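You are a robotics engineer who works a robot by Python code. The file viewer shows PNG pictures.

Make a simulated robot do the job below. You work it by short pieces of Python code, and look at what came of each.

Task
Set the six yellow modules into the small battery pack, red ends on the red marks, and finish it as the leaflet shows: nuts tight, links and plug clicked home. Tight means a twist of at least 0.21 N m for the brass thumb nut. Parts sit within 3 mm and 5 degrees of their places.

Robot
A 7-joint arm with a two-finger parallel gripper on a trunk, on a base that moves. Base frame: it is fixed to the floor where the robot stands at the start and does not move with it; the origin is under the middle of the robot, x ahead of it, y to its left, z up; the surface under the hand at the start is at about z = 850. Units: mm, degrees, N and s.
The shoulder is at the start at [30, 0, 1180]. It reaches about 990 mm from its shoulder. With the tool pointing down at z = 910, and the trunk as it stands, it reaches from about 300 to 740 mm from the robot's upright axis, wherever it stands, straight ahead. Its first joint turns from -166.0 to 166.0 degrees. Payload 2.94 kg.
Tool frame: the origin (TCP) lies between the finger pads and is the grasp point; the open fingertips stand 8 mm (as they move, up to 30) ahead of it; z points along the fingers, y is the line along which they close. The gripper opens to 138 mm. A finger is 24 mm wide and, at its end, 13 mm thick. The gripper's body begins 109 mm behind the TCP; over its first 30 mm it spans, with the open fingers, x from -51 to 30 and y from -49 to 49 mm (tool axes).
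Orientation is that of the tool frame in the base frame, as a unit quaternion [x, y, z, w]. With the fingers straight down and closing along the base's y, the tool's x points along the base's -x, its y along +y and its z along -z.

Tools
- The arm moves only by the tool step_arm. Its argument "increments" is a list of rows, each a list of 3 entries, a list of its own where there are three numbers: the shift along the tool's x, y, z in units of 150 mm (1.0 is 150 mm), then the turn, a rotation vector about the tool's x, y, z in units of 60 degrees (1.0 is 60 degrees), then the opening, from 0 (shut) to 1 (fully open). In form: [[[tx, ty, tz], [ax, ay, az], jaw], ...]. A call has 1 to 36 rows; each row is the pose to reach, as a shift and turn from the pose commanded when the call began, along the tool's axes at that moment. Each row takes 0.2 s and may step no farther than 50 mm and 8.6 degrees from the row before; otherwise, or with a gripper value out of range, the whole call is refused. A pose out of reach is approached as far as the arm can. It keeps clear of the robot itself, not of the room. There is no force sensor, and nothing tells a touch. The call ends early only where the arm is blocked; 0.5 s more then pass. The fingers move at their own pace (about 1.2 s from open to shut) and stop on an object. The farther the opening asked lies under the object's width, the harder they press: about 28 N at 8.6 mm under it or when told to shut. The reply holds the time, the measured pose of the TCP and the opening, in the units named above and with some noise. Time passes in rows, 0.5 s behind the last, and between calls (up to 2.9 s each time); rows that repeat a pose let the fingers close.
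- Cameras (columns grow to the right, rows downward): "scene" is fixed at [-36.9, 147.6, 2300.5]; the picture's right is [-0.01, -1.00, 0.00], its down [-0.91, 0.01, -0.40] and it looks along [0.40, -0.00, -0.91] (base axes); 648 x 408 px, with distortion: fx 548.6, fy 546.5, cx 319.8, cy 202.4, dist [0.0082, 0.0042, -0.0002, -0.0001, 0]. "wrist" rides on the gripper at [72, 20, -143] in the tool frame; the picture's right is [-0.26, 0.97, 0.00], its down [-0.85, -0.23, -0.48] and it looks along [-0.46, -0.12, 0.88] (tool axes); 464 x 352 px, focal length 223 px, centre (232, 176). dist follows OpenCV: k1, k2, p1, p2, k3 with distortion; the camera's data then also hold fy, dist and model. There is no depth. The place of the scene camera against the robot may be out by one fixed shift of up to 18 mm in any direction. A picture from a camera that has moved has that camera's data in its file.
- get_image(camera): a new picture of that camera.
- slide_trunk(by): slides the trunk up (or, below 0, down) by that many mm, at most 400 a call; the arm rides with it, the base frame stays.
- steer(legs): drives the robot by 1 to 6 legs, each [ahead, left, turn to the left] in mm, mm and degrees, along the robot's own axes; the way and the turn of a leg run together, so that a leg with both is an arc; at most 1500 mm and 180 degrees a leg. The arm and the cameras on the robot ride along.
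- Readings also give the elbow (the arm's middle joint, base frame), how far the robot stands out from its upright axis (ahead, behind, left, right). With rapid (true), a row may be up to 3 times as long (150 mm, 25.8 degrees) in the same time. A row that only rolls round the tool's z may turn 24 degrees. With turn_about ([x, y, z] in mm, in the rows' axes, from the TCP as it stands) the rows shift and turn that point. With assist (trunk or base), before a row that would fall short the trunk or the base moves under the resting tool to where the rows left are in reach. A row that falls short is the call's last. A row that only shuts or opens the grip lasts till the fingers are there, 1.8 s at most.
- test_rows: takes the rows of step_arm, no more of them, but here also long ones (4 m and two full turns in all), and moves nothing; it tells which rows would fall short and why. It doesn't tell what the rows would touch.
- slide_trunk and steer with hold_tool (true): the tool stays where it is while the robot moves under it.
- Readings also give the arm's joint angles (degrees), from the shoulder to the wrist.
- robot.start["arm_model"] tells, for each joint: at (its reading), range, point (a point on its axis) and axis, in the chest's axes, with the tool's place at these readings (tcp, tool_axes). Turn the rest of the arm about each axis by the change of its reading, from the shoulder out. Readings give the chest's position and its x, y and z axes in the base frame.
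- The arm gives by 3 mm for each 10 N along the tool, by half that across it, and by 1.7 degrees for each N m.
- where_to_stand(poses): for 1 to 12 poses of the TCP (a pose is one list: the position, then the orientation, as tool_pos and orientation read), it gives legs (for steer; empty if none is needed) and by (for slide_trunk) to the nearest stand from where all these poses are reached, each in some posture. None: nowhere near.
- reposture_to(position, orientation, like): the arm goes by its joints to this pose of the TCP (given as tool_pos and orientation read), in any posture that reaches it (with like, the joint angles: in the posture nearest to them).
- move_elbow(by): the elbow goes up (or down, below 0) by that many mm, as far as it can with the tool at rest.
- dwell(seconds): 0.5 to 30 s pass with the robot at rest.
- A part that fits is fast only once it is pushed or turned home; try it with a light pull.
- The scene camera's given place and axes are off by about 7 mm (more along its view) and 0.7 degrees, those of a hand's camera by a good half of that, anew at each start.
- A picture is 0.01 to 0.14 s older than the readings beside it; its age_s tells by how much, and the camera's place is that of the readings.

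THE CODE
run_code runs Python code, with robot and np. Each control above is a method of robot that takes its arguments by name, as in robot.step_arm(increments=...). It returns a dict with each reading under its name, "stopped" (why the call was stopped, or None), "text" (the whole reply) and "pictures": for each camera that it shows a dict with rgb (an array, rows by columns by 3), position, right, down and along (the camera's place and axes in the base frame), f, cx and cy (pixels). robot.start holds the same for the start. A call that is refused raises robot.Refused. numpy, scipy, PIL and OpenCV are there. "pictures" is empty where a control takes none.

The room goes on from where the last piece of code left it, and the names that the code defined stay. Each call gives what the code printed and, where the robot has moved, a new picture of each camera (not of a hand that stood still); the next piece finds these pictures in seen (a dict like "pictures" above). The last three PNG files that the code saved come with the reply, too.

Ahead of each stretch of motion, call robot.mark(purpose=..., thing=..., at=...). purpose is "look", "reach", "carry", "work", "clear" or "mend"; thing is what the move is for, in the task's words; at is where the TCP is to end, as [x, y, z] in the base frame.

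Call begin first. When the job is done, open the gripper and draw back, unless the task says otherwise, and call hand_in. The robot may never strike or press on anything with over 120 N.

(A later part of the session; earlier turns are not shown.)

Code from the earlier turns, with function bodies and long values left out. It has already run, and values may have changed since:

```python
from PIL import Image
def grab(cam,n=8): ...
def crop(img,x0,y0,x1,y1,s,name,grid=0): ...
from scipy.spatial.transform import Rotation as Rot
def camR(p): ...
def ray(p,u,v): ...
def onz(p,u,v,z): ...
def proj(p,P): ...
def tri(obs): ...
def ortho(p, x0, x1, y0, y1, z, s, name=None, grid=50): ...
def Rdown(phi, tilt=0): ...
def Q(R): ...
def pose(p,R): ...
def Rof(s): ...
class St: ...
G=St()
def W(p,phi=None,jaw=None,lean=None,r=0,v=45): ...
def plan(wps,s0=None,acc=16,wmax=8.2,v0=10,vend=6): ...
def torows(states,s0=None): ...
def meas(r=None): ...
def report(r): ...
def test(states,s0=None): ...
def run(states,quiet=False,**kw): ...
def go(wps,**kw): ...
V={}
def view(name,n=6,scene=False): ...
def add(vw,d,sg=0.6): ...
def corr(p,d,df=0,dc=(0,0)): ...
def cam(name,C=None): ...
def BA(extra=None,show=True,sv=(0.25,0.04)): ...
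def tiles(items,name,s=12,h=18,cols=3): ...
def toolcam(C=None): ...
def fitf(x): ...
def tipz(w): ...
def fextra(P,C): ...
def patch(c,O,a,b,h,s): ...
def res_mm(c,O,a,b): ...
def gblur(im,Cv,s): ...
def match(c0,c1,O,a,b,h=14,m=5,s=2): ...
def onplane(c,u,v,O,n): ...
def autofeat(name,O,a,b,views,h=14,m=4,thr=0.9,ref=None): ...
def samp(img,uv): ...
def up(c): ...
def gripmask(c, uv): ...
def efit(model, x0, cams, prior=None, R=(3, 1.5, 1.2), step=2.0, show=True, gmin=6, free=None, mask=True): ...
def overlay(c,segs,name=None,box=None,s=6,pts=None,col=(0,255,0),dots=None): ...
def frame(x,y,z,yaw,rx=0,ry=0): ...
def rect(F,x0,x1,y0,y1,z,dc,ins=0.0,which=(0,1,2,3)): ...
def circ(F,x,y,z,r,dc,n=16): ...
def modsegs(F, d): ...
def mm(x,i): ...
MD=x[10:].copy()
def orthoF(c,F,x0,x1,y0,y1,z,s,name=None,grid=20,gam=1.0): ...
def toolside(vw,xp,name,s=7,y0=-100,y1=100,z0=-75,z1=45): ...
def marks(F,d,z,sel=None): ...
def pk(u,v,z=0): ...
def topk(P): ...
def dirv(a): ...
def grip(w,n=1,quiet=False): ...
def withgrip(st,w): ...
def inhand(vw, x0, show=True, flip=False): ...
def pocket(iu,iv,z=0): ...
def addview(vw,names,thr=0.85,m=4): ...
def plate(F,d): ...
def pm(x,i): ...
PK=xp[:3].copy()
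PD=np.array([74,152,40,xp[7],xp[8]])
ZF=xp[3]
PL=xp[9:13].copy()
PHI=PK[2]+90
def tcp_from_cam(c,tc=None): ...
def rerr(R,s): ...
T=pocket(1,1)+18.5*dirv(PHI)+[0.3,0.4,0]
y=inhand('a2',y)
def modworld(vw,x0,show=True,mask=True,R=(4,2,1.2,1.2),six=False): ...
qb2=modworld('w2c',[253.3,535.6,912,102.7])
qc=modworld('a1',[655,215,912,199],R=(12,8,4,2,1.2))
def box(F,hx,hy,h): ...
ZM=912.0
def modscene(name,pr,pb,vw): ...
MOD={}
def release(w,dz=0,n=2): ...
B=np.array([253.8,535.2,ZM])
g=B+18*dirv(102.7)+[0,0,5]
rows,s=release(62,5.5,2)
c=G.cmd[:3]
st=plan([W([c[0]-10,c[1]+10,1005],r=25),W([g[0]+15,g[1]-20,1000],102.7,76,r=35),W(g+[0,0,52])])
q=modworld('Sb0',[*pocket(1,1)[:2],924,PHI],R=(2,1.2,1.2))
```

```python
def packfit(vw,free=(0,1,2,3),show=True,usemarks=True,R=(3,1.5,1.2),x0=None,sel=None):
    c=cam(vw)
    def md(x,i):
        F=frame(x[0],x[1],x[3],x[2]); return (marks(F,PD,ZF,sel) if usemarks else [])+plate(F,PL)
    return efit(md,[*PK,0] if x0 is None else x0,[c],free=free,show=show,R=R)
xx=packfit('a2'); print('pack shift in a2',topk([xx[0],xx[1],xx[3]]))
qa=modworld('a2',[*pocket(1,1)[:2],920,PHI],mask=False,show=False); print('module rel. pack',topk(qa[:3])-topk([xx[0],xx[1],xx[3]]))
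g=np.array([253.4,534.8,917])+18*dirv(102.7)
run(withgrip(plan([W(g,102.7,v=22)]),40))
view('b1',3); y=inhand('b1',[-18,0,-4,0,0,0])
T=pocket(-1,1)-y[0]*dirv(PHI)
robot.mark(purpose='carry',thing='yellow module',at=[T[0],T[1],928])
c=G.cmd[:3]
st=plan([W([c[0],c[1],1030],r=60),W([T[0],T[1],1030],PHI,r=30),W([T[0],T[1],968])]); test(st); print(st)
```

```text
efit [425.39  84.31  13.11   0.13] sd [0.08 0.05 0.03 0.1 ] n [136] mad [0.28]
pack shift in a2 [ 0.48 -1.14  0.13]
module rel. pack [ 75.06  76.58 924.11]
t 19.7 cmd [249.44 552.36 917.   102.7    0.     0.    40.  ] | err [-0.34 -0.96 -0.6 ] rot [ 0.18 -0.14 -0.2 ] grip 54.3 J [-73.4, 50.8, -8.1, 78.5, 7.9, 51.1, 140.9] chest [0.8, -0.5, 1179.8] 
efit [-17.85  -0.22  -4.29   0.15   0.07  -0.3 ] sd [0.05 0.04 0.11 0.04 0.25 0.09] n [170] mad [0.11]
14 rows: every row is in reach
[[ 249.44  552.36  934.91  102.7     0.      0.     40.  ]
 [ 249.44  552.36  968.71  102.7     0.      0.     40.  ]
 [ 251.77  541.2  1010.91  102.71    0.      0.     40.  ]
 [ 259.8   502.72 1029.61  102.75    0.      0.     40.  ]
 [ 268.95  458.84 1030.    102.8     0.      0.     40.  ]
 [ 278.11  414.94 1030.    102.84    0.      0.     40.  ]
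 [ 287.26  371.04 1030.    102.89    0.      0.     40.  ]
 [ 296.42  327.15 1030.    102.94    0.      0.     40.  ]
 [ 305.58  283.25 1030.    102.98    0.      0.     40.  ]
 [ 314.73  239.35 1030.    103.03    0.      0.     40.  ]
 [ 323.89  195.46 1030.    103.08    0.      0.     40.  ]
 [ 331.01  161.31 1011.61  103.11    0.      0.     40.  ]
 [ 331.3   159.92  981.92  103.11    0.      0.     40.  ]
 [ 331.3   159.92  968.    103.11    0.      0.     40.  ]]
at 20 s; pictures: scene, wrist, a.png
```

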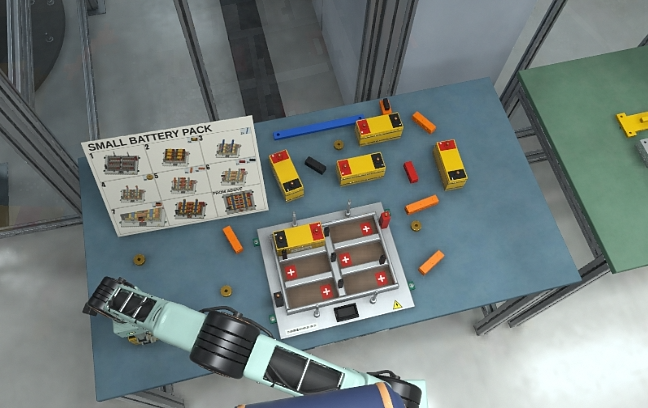

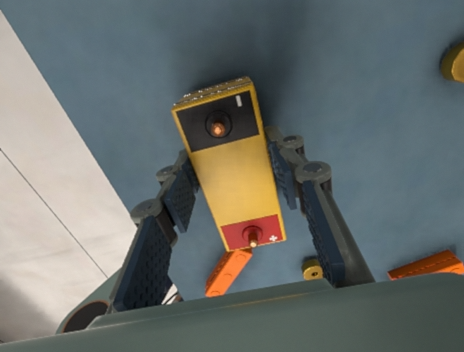

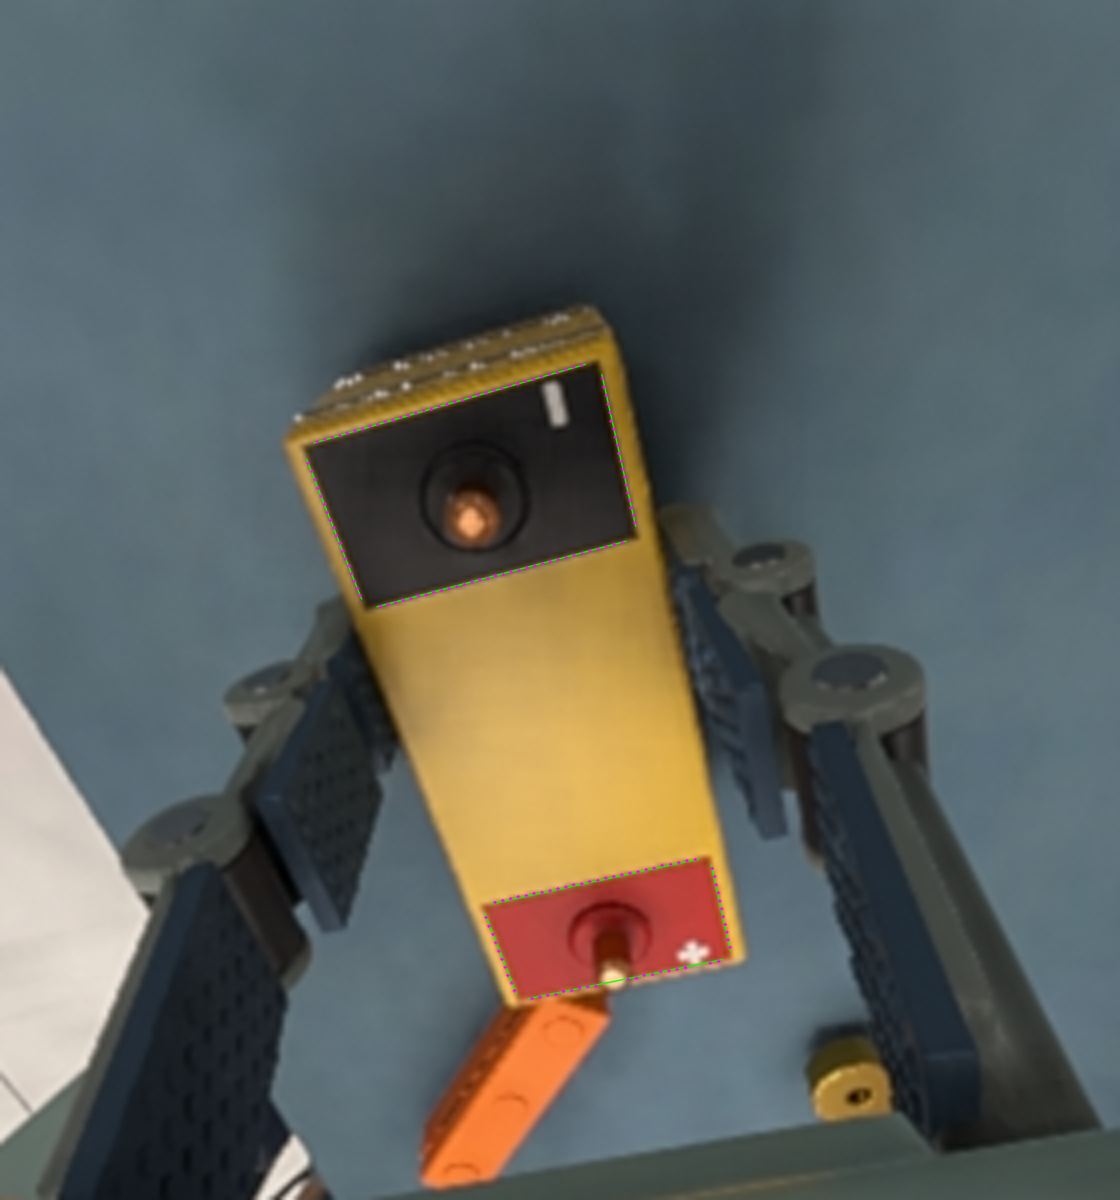

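```python
run(st); view('b2',4); y=inhand('b2',y)
def relcheck(vw,iu,iv,flip=False):
    xx=packfit(vw); 
    q=modworld(vw,[*(V[vw]['cmd'][:3]+y[0]*dirv(V[vw]['cmd'][3]))[:2],V[vw]['cmd'][2]-4,V[vw]['cmd'][3]+(180 if flip else 0)],mask=False,six=True,show=False)
    Fm=frame(*q); b=Fm(0,0,-64)*0.7+Fm(0,0,0)*0.3
    rel=Rot.from_euler('z',-xx[2],degrees=True).apply(b-[xx[0],xx[1],0])-[iu*74,iv*76,0]
    dy=(q[3]-xx[2]-90+90)%180-90
    print('pack shift',topk([xx[0],xx[1],xx[3]]),'module off pocket',rel[:2],'top z',q[2]-xx[3],'yaw off %.2f'%dy,'tilt',q[4:]); return rel[:2],dy,q[2]-xx[3]
e=relcheck('b2',-1,1)
c=cam('b2'); overlay(c,marks(frame(*PK[:2],0,PK[2]),PD,ZF)+plate(frame(*PK[:2],0,PK[2]),PL),'a.png',box=[0,0,464,352],s=3)
```

```text
t 22.9 cmd [331.3  159.92 968.   103.11   0.     0.    40.  ] | err [ 0.1  -0.42 -1.5 ] rot [ 0.11 -0.23 -0.2 ] grip 54.3 J [-44.4, 15.7, -18.1, 133.3, 9.2, 31.8, 96.1] chest [0.9, -0.4, 1180.2] 
efit [-18.03  -0.19  -4.51   0.07   0.06  -0.81] sd [0.05 0.04 0.11 0.04 0.25 0.09] n [170] mad [0.1]
efit [425.29  84.05  13.08  -0.11] sd [0.06 0.06 0.03 0.1 ] n [136] mad [0.16]
pack shift [ 0.33 -1.37 -0.11] module off pocket [-0.02 -0.02] top z 961.9264828284263 yaw off 0.07 tilt [-0.15 -0.88]
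at 23 s; pictures: scene, wrist, a.png
```

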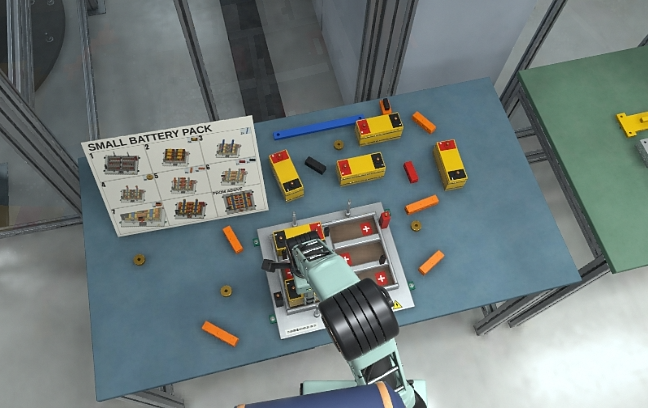

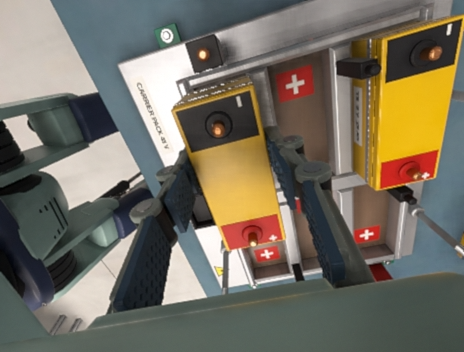

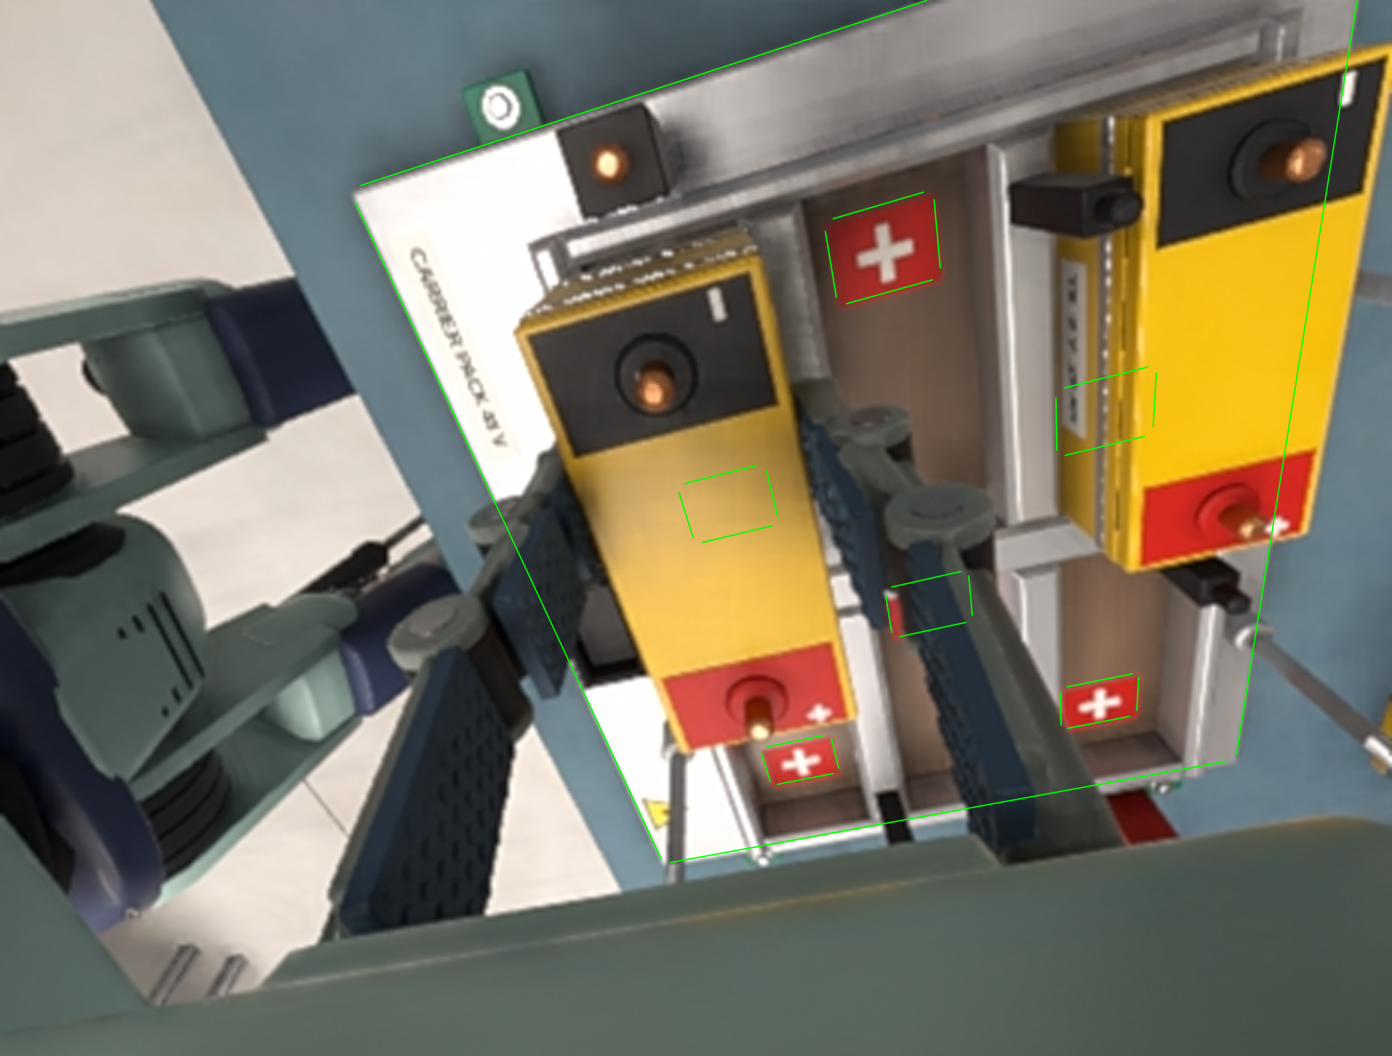

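```python
def seat(e,zt=924.2,press=2.3):
    c=G.cmd.copy(); d=frame(0,0,0,PK[2])(-e[0][0],-e[0][1],0); z=c[2]-(e[2]-zt)-press
    r=go([W([c[0]+d[0],c[1]+d[1],c[2]-9],c[3]-e[1],r=5,v=14),W([c[0]+d[0],c[1]+d[1],z],v=11)],vend=4)
    dz=r['tool_pos'][2]-z; assert dz<3.5,dz
seat(e)
def leave(w,zup,wps,mark,dz=0.5,v=30):
    c=G.cmd[:3]; robot.mark(purpose='clear',thing=mark[0],at=[c[0],c[1],zup])
    rows,s=release(w,dz,1); run(rows,quiet=True)
    robot.mark(purpose=mark[1],thing=mark[2],at=[float(a) for a in mark[3]])
    st=plan([W([s[0],s[1],zup],r=28,v=v)]+wps); test(st); return st
g=np.array([*MOD['C'][:2],917])+18*dirv(MOD['C'][2])
st=leave(62,1010,[W([g[0]-25,g[1]-12,1010],202,74,r=30),W(g+[0,0,52])],('yellow module','reach','yellow module',g))
print(st); run(st); view('c0',4,True)
q=modworld('c0',[*MOD['C'][:2],ZM,202])
crop(V['c0']['rgb'],0,0,464,352,3,'a.png',20)
```

```text
t 24.1 cmd [331.32 159.94 927.97 103.04   0.     0.    40.  ] | err [ 0.38 -1.24  0.73] rot [ 0.09 -0.07 -0.22] grip 54.3 J [-41.7, 21.8, -15.3, 133.8, 13.2, 25.5, 92.6] chest [0.6, -0.6, 1180.3] 
17 rows: every row is in reach
[[ 331.32  159.94  946.43  103.04    0.      0.     62.  ]
 [ 331.32  159.94  975.86  103.04    0.      0.     62.  ]
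 [ 338.23  160.73 1006.92  105.27    0.      0.     62.27]
 [ 362.58  163.49 1010.    113.12    0.      0.     63.22]
 [ 387.41  166.31 1010.    121.13    0.      0.     64.19]
 [ 412.25  169.13 1010.    129.13    0.      0.     65.16]
 [ 437.08  171.95 1010.    137.14    0.      0.     66.14]
 [ 461.92  174.77 1010.    145.15    0.      0.     67.11]
 [ 486.76  177.59 1010.    153.16    0.      0.     68.08]
 [ 511.59  180.41 1010.    161.16    0.      0.     69.05]
 [ 536.43  183.23 1010.    169.17    0.      0.     70.02]
 [ 561.26  186.05 1010.    177.18    0.      0.     70.99]
 [ 586.1   188.87 1010.    185.18    0.      0.     71.96]
 [ 610.94  191.69 1010.    193.19    0.      0.     72.93]
 [ 638.45  196.3  1003.35  200.75    0.      0.     73.85]
 [ 656.21  203.41  980.56  202.      0.      0.     74.  ]
 [ 663.26  206.79  969.    202.      0.      0.     74.  ]]
t 28.8 cmd [663.26 206.79 969.   202.     0.     0.    74.  ] | err [-1.76 -0.49 -0.2 ] rot [-0.02  0.11  0.15] grip 74.4 J [-17.3, 59.1, 1.8, 52.0, -1.6, 68.9, -3.3] chest [0.4, -0.6, 1180.2] 
efit [678.7  211.81 911.69 202.06   0.     0.  ] sd [0.05 0.04 0.13 0.05] n [137] mad [0.06]
at 29 s; pictures: scene, wrist, a.png
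```

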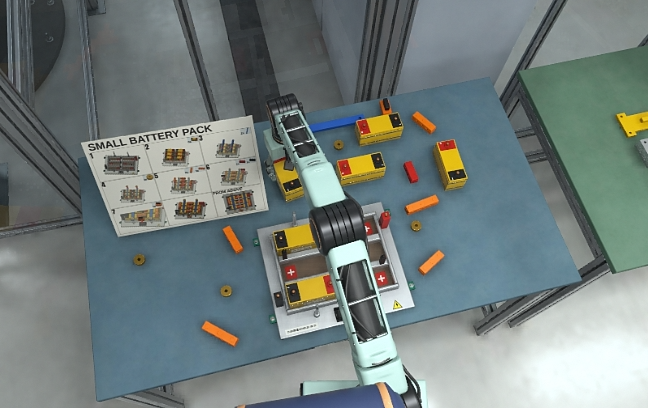

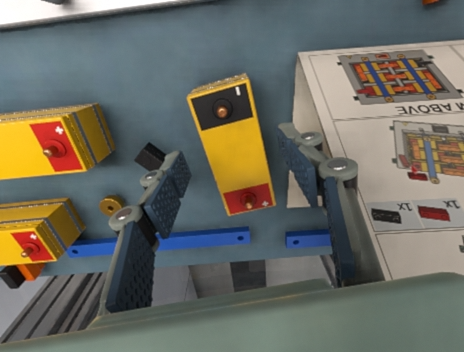

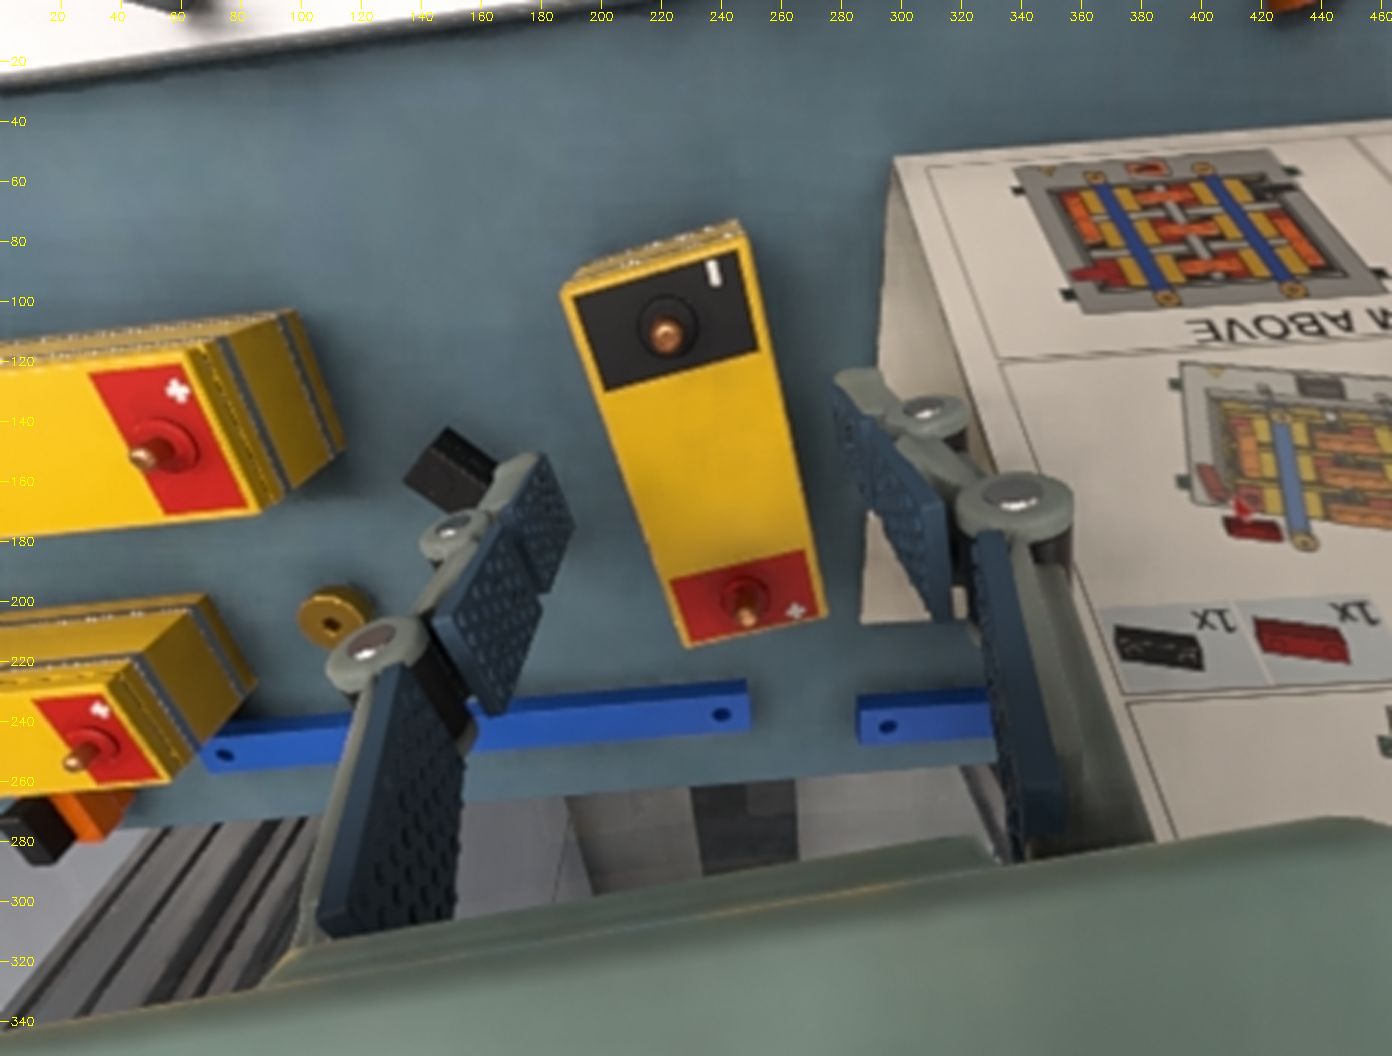

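```python
def pickmod(q,name,off=18,flip=False):
    g=np.array([q[0],q[1],917.3])+off*dirv(q[3])
    run(withgrip(plan([W(g,q[3],v=22)]),40))
    view(name,3); return inhand(name,[-off,0,-4,0,0,0])
y=pickmod(q,'c1')
T=pocket(1,-1)-y[0]*dirv(PHI)+[0.3,-0.3,0]
robot.mark(purpose='carry',thing='yellow module',at=[T[0],T[1],928])
c=G.cmd[:3]
st=plan([W([c[0],c[1],1042],r=45),W([c[0]-25,c[1]-60,1042],185,r=30),W([T[0],T[1],1042],PHI,r=22),W([T[0],T[1],968])]); test(st); print(st)
```

```text
t 30.4 cmd [662.02 205.05 917.3  202.06   0.     0.    40.  ] | err [-0.12  0.45  0.  ] rot [0.18 0.27 0.09] grip 54.1 J [-17.1, 62.9, 1.9, 53.5, -1.6, 63.8, -3.5] chest [0.4, -0.4, 1180.2] 
efit [-20.04  -0.15  -4.45  -0.11  -0.05  -0.2 ] sd [0.05 0.04 0.11 0.04 0.23 0.09] n [171] mad [0.07]
18 rows: every row is in reach
[[ 662.02  205.05  935.23  202.06    0.      0.     40.  ]
 [ 662.02  205.05  969.09  202.06    0.      0.     40.  ]
 [ 661.52  203.85 1013.61  201.72    0.      0.     40.  ]
 [ 652.26  181.62 1041.65  195.4     0.      0.     40.  ]
 [ 640.49  154.42 1042.    187.4     0.      0.     40.  ]
 [ 628.3   138.36 1042.    179.39    0.      0.     40.  ]
 [ 615.87  128.8  1042.    171.39    0.      0.     40.  ]
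 [ 603.43  119.25 1042.    163.39    0.      0.     40.  ]
 [ 590.99  109.7  1042.    155.39    0.      0.     40.  ]
 [ 578.55  100.15 1042.    147.39    0.      0.     40.  ]
 [ 566.12   90.6  1042.    139.39    0.      0.     40.  ]
 [ 553.68   81.05 1042.    131.39    0.      0.     40.  ]
 [ 541.24   71.5  1042.    123.38    0.      0.     40.  ]
 [ 528.8    61.95 1042.    115.38    0.      0.     40.  ]
 [ 516.36   52.4  1042.    107.38    0.      0.     40.  ]
 [ 509.73   47.3  1011.81  103.11    0.      0.     40.  ]
 [ 509.73   47.3   981.94  103.11    0.      0.     40.  ]
 [ 509.73   47.3   968.    103.11    0.      0.     40.  ]]
at 30 s; pictures: scene, wrist, a.png
```

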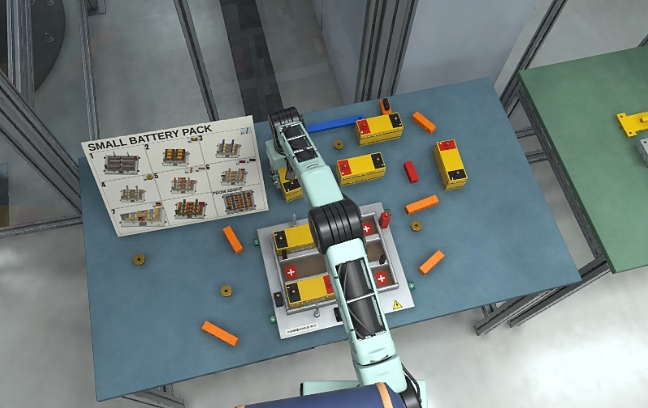

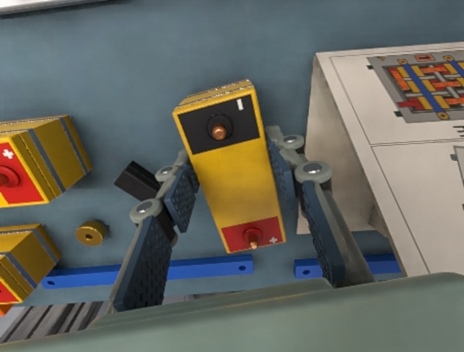

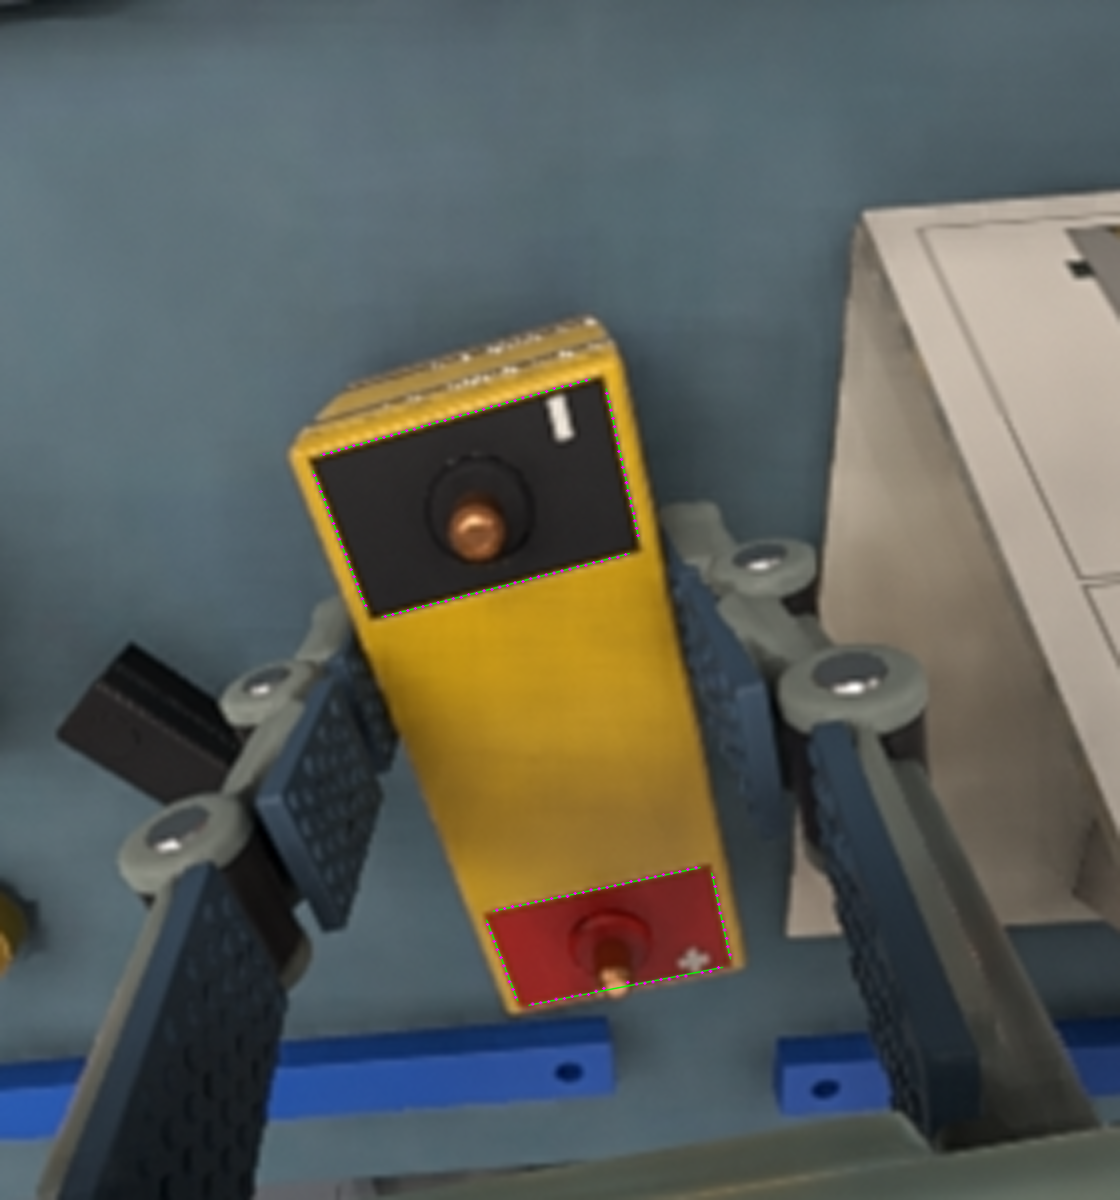

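```python
run(st); view('c2',4); y=inhand('c2',y); e=relcheck('c2',1,-1)
c=cam('c2'); overlay(c,marks(frame(*PK[:2],0,PK[2]),PD,ZF)+plate(frame(*PK[:2],0,PK[2]),PL),'a.png',box=[0,0,464,352],s=3,dots=None)
```

```text
t 34.6 cmd [509.73  47.3  968.   103.11   0.     0.    40.  ] | err [ 0.17 -0.8   0.5 ] rot [-0.11  0.23  0.05] grip 54.1 J [-21.3, 32.6, -20.1, 105.1, 15.1, 45.0, 70.1] chest [1.2, -0.6, 1179.7] 
efit [-20.14  -0.16  -4.52  -0.12   0.17  -0.65] sd [0.05 0.04 0.12 0.04 0.23 0.09] n [170] mad [0.07]
efit [425.23  85.34  14.41   2.29] sd [0.11 0.08 0.06 0.16] n [125] mad [0.45]
pack shift [ 0.55 -0.1   2.29] module off pocket [-1.74 -2.66] top z 960.6848213501004 yaw off -1.20 tilt [ 0.39 -0.64]
at 35 s; pictures: scene, wrist, a.png
```

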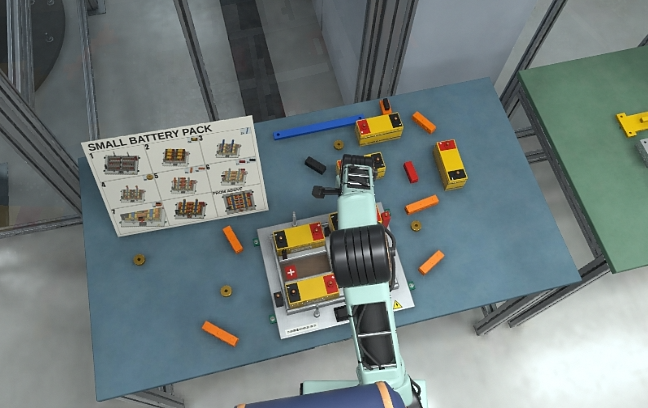

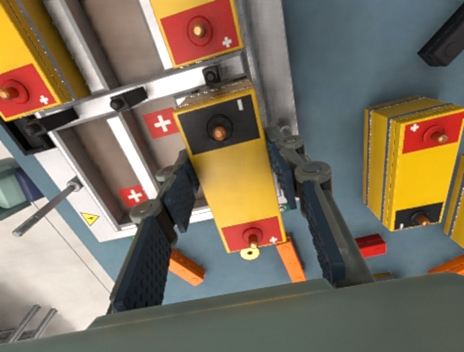

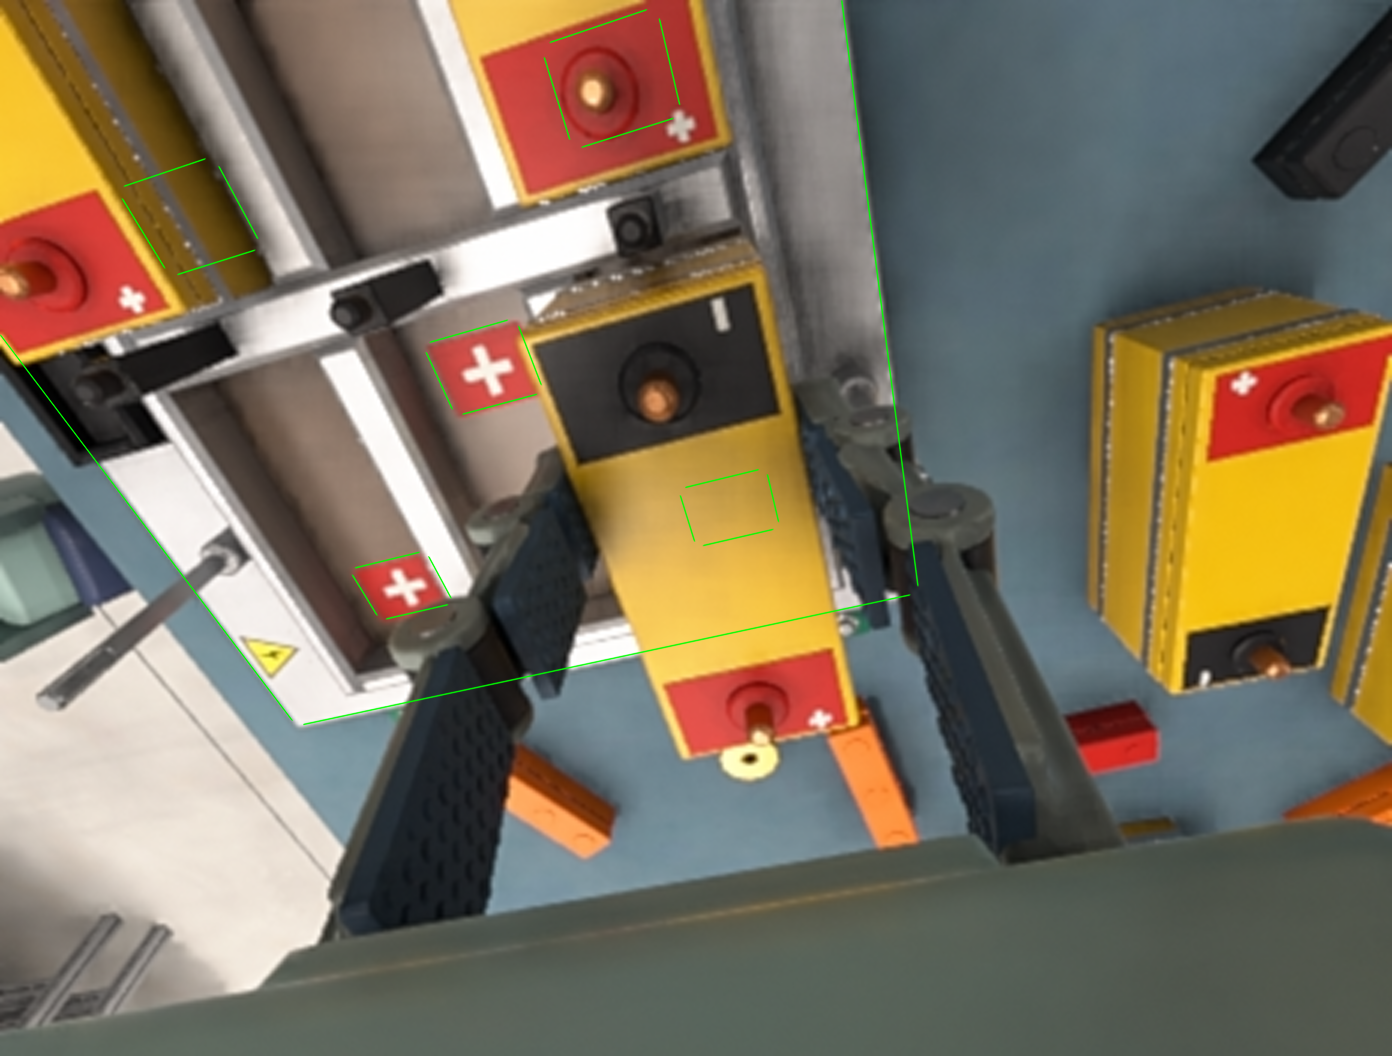

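```python
OCC=[]  # (origin, R, lo, hi)
def obox(x,y,z,yaw,lo,hi): return (np.array([x,y,z],float),Rot.from_euler('z',yaw,degrees=True).as_matrix(),np.array(lo,float),np.array(hi,float))
def hidden(c,P,boxes):
    h=np.zeros(len(P),bool)
    for O,R,lo,hi in boxes:
        a=(P-O)@R; d=(c['position']-P)@R; d=np.where(np.abs(d)<1e-9,1e-9,d)
        t0=(lo-a)/d; t1=(hi-a)/d; tn=np.minimum(t0,t1).max(1); tf=np.maximum(t0,t1).min(1)
        h|=(tn<tf)&(tf>0.004)&(tn<1)
    return h
def visible(c,segs,boxes,L=6):
    out=[]
    for P0,P1,dc in segs:
        n=max(1,int(np.linalg.norm(P1-P0)/L)); t=np.linspace(0,1,n+1); P=P0+(P1-P0)*t[:,None]
        h=hidden(c,P,boxes); out.append([(t[i],t[i+1]) for i in range(n) if not(h[i] or h[i+1])])
    res=[]
    for j,iv in enumerate(out):
        m=[]
        for a,b in iv:
            if m and abs(m[-1][1]-a)<1e-9: m[-1][1]=b
            else: m.append([a,b])
        res+=[(j,a,b) for a,b in m]
    return res
def cut(segs,vis): return [(segs[j][0]+(segs[j][1]-segs[j][0])*a,segs[j][0]+(segs[j][1]-segs[j][0])*b,segs[j][2]) for j,a,b in vis]
FILLED=[(1,1),(-1,1)]
def packboxes():
    b=[obox(*pocket(*k),PK[2],[-29,-67,858],[29,67,926]) for k in FILLED]
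    b+=[obox(*pk(u,v),PK[2],[-7,-7,858],[7,7,958]) for u in(-128,128) for v in(-76,76)]
    b+=[obox(*pk(u,v),PK[2],[-7,-7,880],[7,7,938]) for u,v in[(-74,0),(0,0),(74,0),(37,124.5),(-37,-124.5)]]
    b+=[obox(*pk(u,v),PK[2],[-13,-13,858],[13,13,938]) for u,v in[(-74,165),(74,-165)]]
    b+=[obox(*pk(-141,0),PK[2],[-20,-31,858],[20,31,885])]
    b+=[obox(*pk(u,0),PK[2],[-w,-151,858],[w,151,886]) for u,w in[(-106.5,5),(106.5,5),(-37,9),(37,9)]]
    b+=[obox(*pk(0,v),PK[2],[-111,-w,858],[111,w,886]) for v,w in[(-146.5,5),(146.5,5),(0,10)]]
    return b
def packfit(vw,free=(0,1,2,3),show=True,R=(3,1.5,1.2),x0=None,extra=()):
    c=cam(vw); x0=[*PK,0] if x0 is None else x0
    def al(x):
        F=frame(x[0],x[1],x[3],x[2]); return marks(F,PD,ZF)+plate(F,PL)
    vis=visible(c,al(x0),packboxes()+list(extra))
    x=efit(lambda x,i:cut(al(x),vis),x0,[c],free=free,show=show,R=R); G.segs=cut(al(x),vis); return x
def relcheck(vw,iu,iv,flip=False):
    q=modworld(vw,[*(V[vw]['cmd'][:3]+y[0]*dirv(V[vw]['cmd'][3]))[:2],V[vw]['cmd'][2]-4,V[vw]['cmd'][3]+(180 if flip else 0)],mask=False,six=True,show=False)
    xx=packfit(vw,extra=[obox(*q[:4],[-67,-29,-65],[67,29,2])])
    overlay(cam(vw),G.segs,'a.png',box=[0,0,464,352],s=2.5,dots=G.D[0][:,2:4])
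    Fm=frame(*q); b=Fm(0,0,-64)*0.7+Fm(0,0,0)*0.3
    rel=Rot.from_euler('z',-xx[2],degrees=True).apply(b-[xx[0],xx[1],0])-[iu*74,iv*76,0]
    dy=(q[3]-xx[2]-90+90)%180-90
    print('pack shift',topk([xx[0],xx[1],xx[3]]),'module off pocket',rel[:2],'top z',q[2]-xx[3],'yaw off %.2f'%dy,'tilt',q[4:]); return rel[:2],dy,q[2]-xx[3]
e=relcheck('c2',1,-1)
```

```text
efit [425.59  84.38  13.08  -0.31] sd [0.06 0.07 0.06 0.1 ] n [124] mad [0.09]
pack shift [ 0.69 -1.11 -0.31] module off pocket [-0.07  0.05] top z 963.282644221721 yaw off 0.13 tilt [ 0.39 -0.64]
at 35 s; pictures: a.png
```

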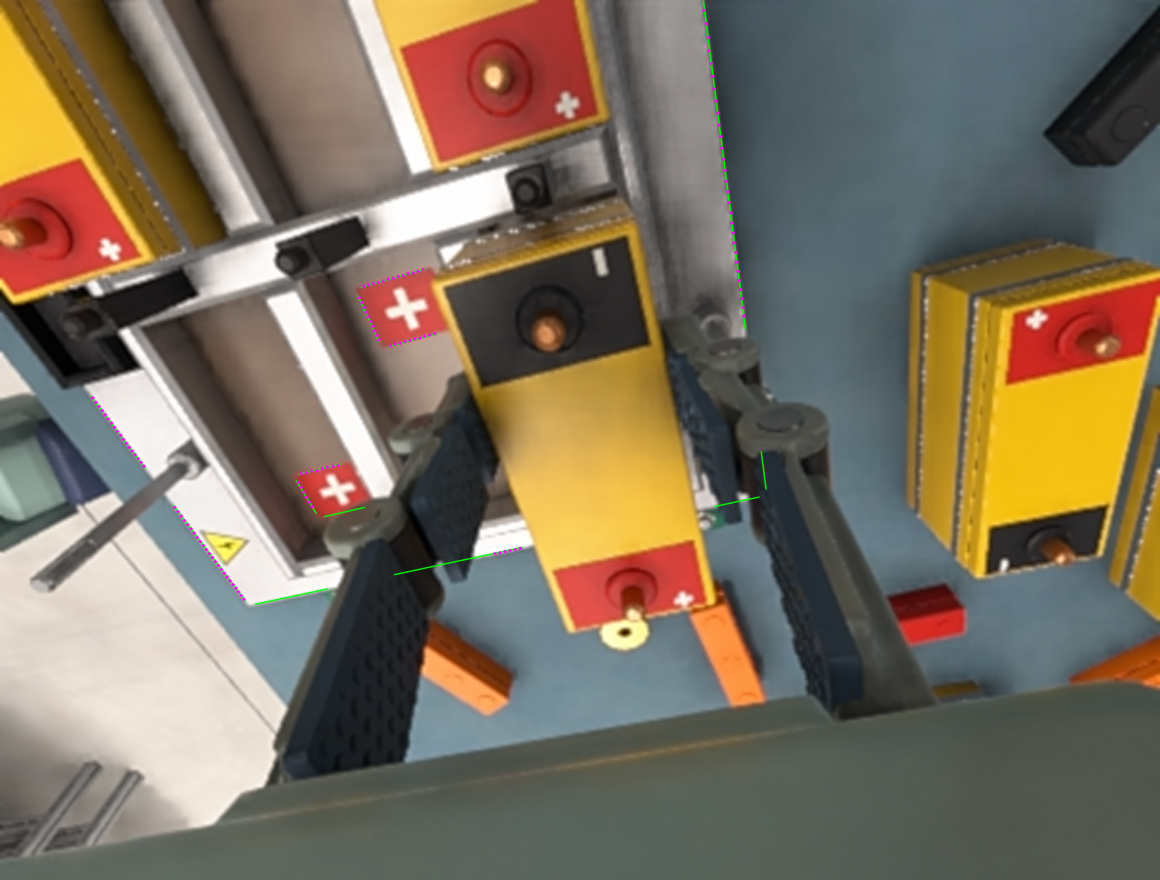

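```python
seat(e); FILLED.append((1,-1)); view('c3',3)
def hcat(ims,name):
    h=max(a.shape[0] for a in ims); Image.fromarray(np.hstack([np.pad(a,((0,h-a.shape[0]),(0,6),(0,0))) for a in ims])).save(name)
def cr(vw,x0,y0,x1,y1,s,g=20,gam=0.6):
    crop(255*(np.clip(V[vw]['rgb'],0,255)/255)**gam,x0,y0,x1,y1,s,'t_.jpg',g); a=np.array(Image.open('t_.jpg')); import os; os.remove('t_.jpg'); return a
hcat([cr('b2',0,70,170,345,4.5),cr('a1',0,90,120,310,4.5)],'a.png')
hcat([cr('w2',0,220,130,345,4.5),cr('b0',50,220,210,345,4.5)],'b.png')
hcat([cr('w1',0,0,100,160,4.5),cr('w0',0,0,190,60,4.5)],'c.png')
for k in('b2','a1','w2','b0','w1','w0'): print(k,cam(k)['position'])
```

```text
t 35.7 cmd [509.81  47.27 926.62 102.98   0.     0.    40.  ] | err [ 0.19 -0.97  2.18] rot [0.   0.   0.25] grip 54.1 J [-20.0, 36.9, -18.3, 105.7, 17.1, 40.0, 68.7] chest [-0.6, 0.3, 1179.7] 
b2 [ 334.07  226.57 1104.31]
a1 [ 477.5   260.98 1158.44]
w2 [ 434.45  564.08 1122.45]
b0 [ 252.78  620.57 1105.41]
w1 [ 337.76  493.88 1268.72]
w0 [ 280.78  275.63 1308.38]
at 36 s; pictures: scene, wrist, a.png, b.png, c.png
```

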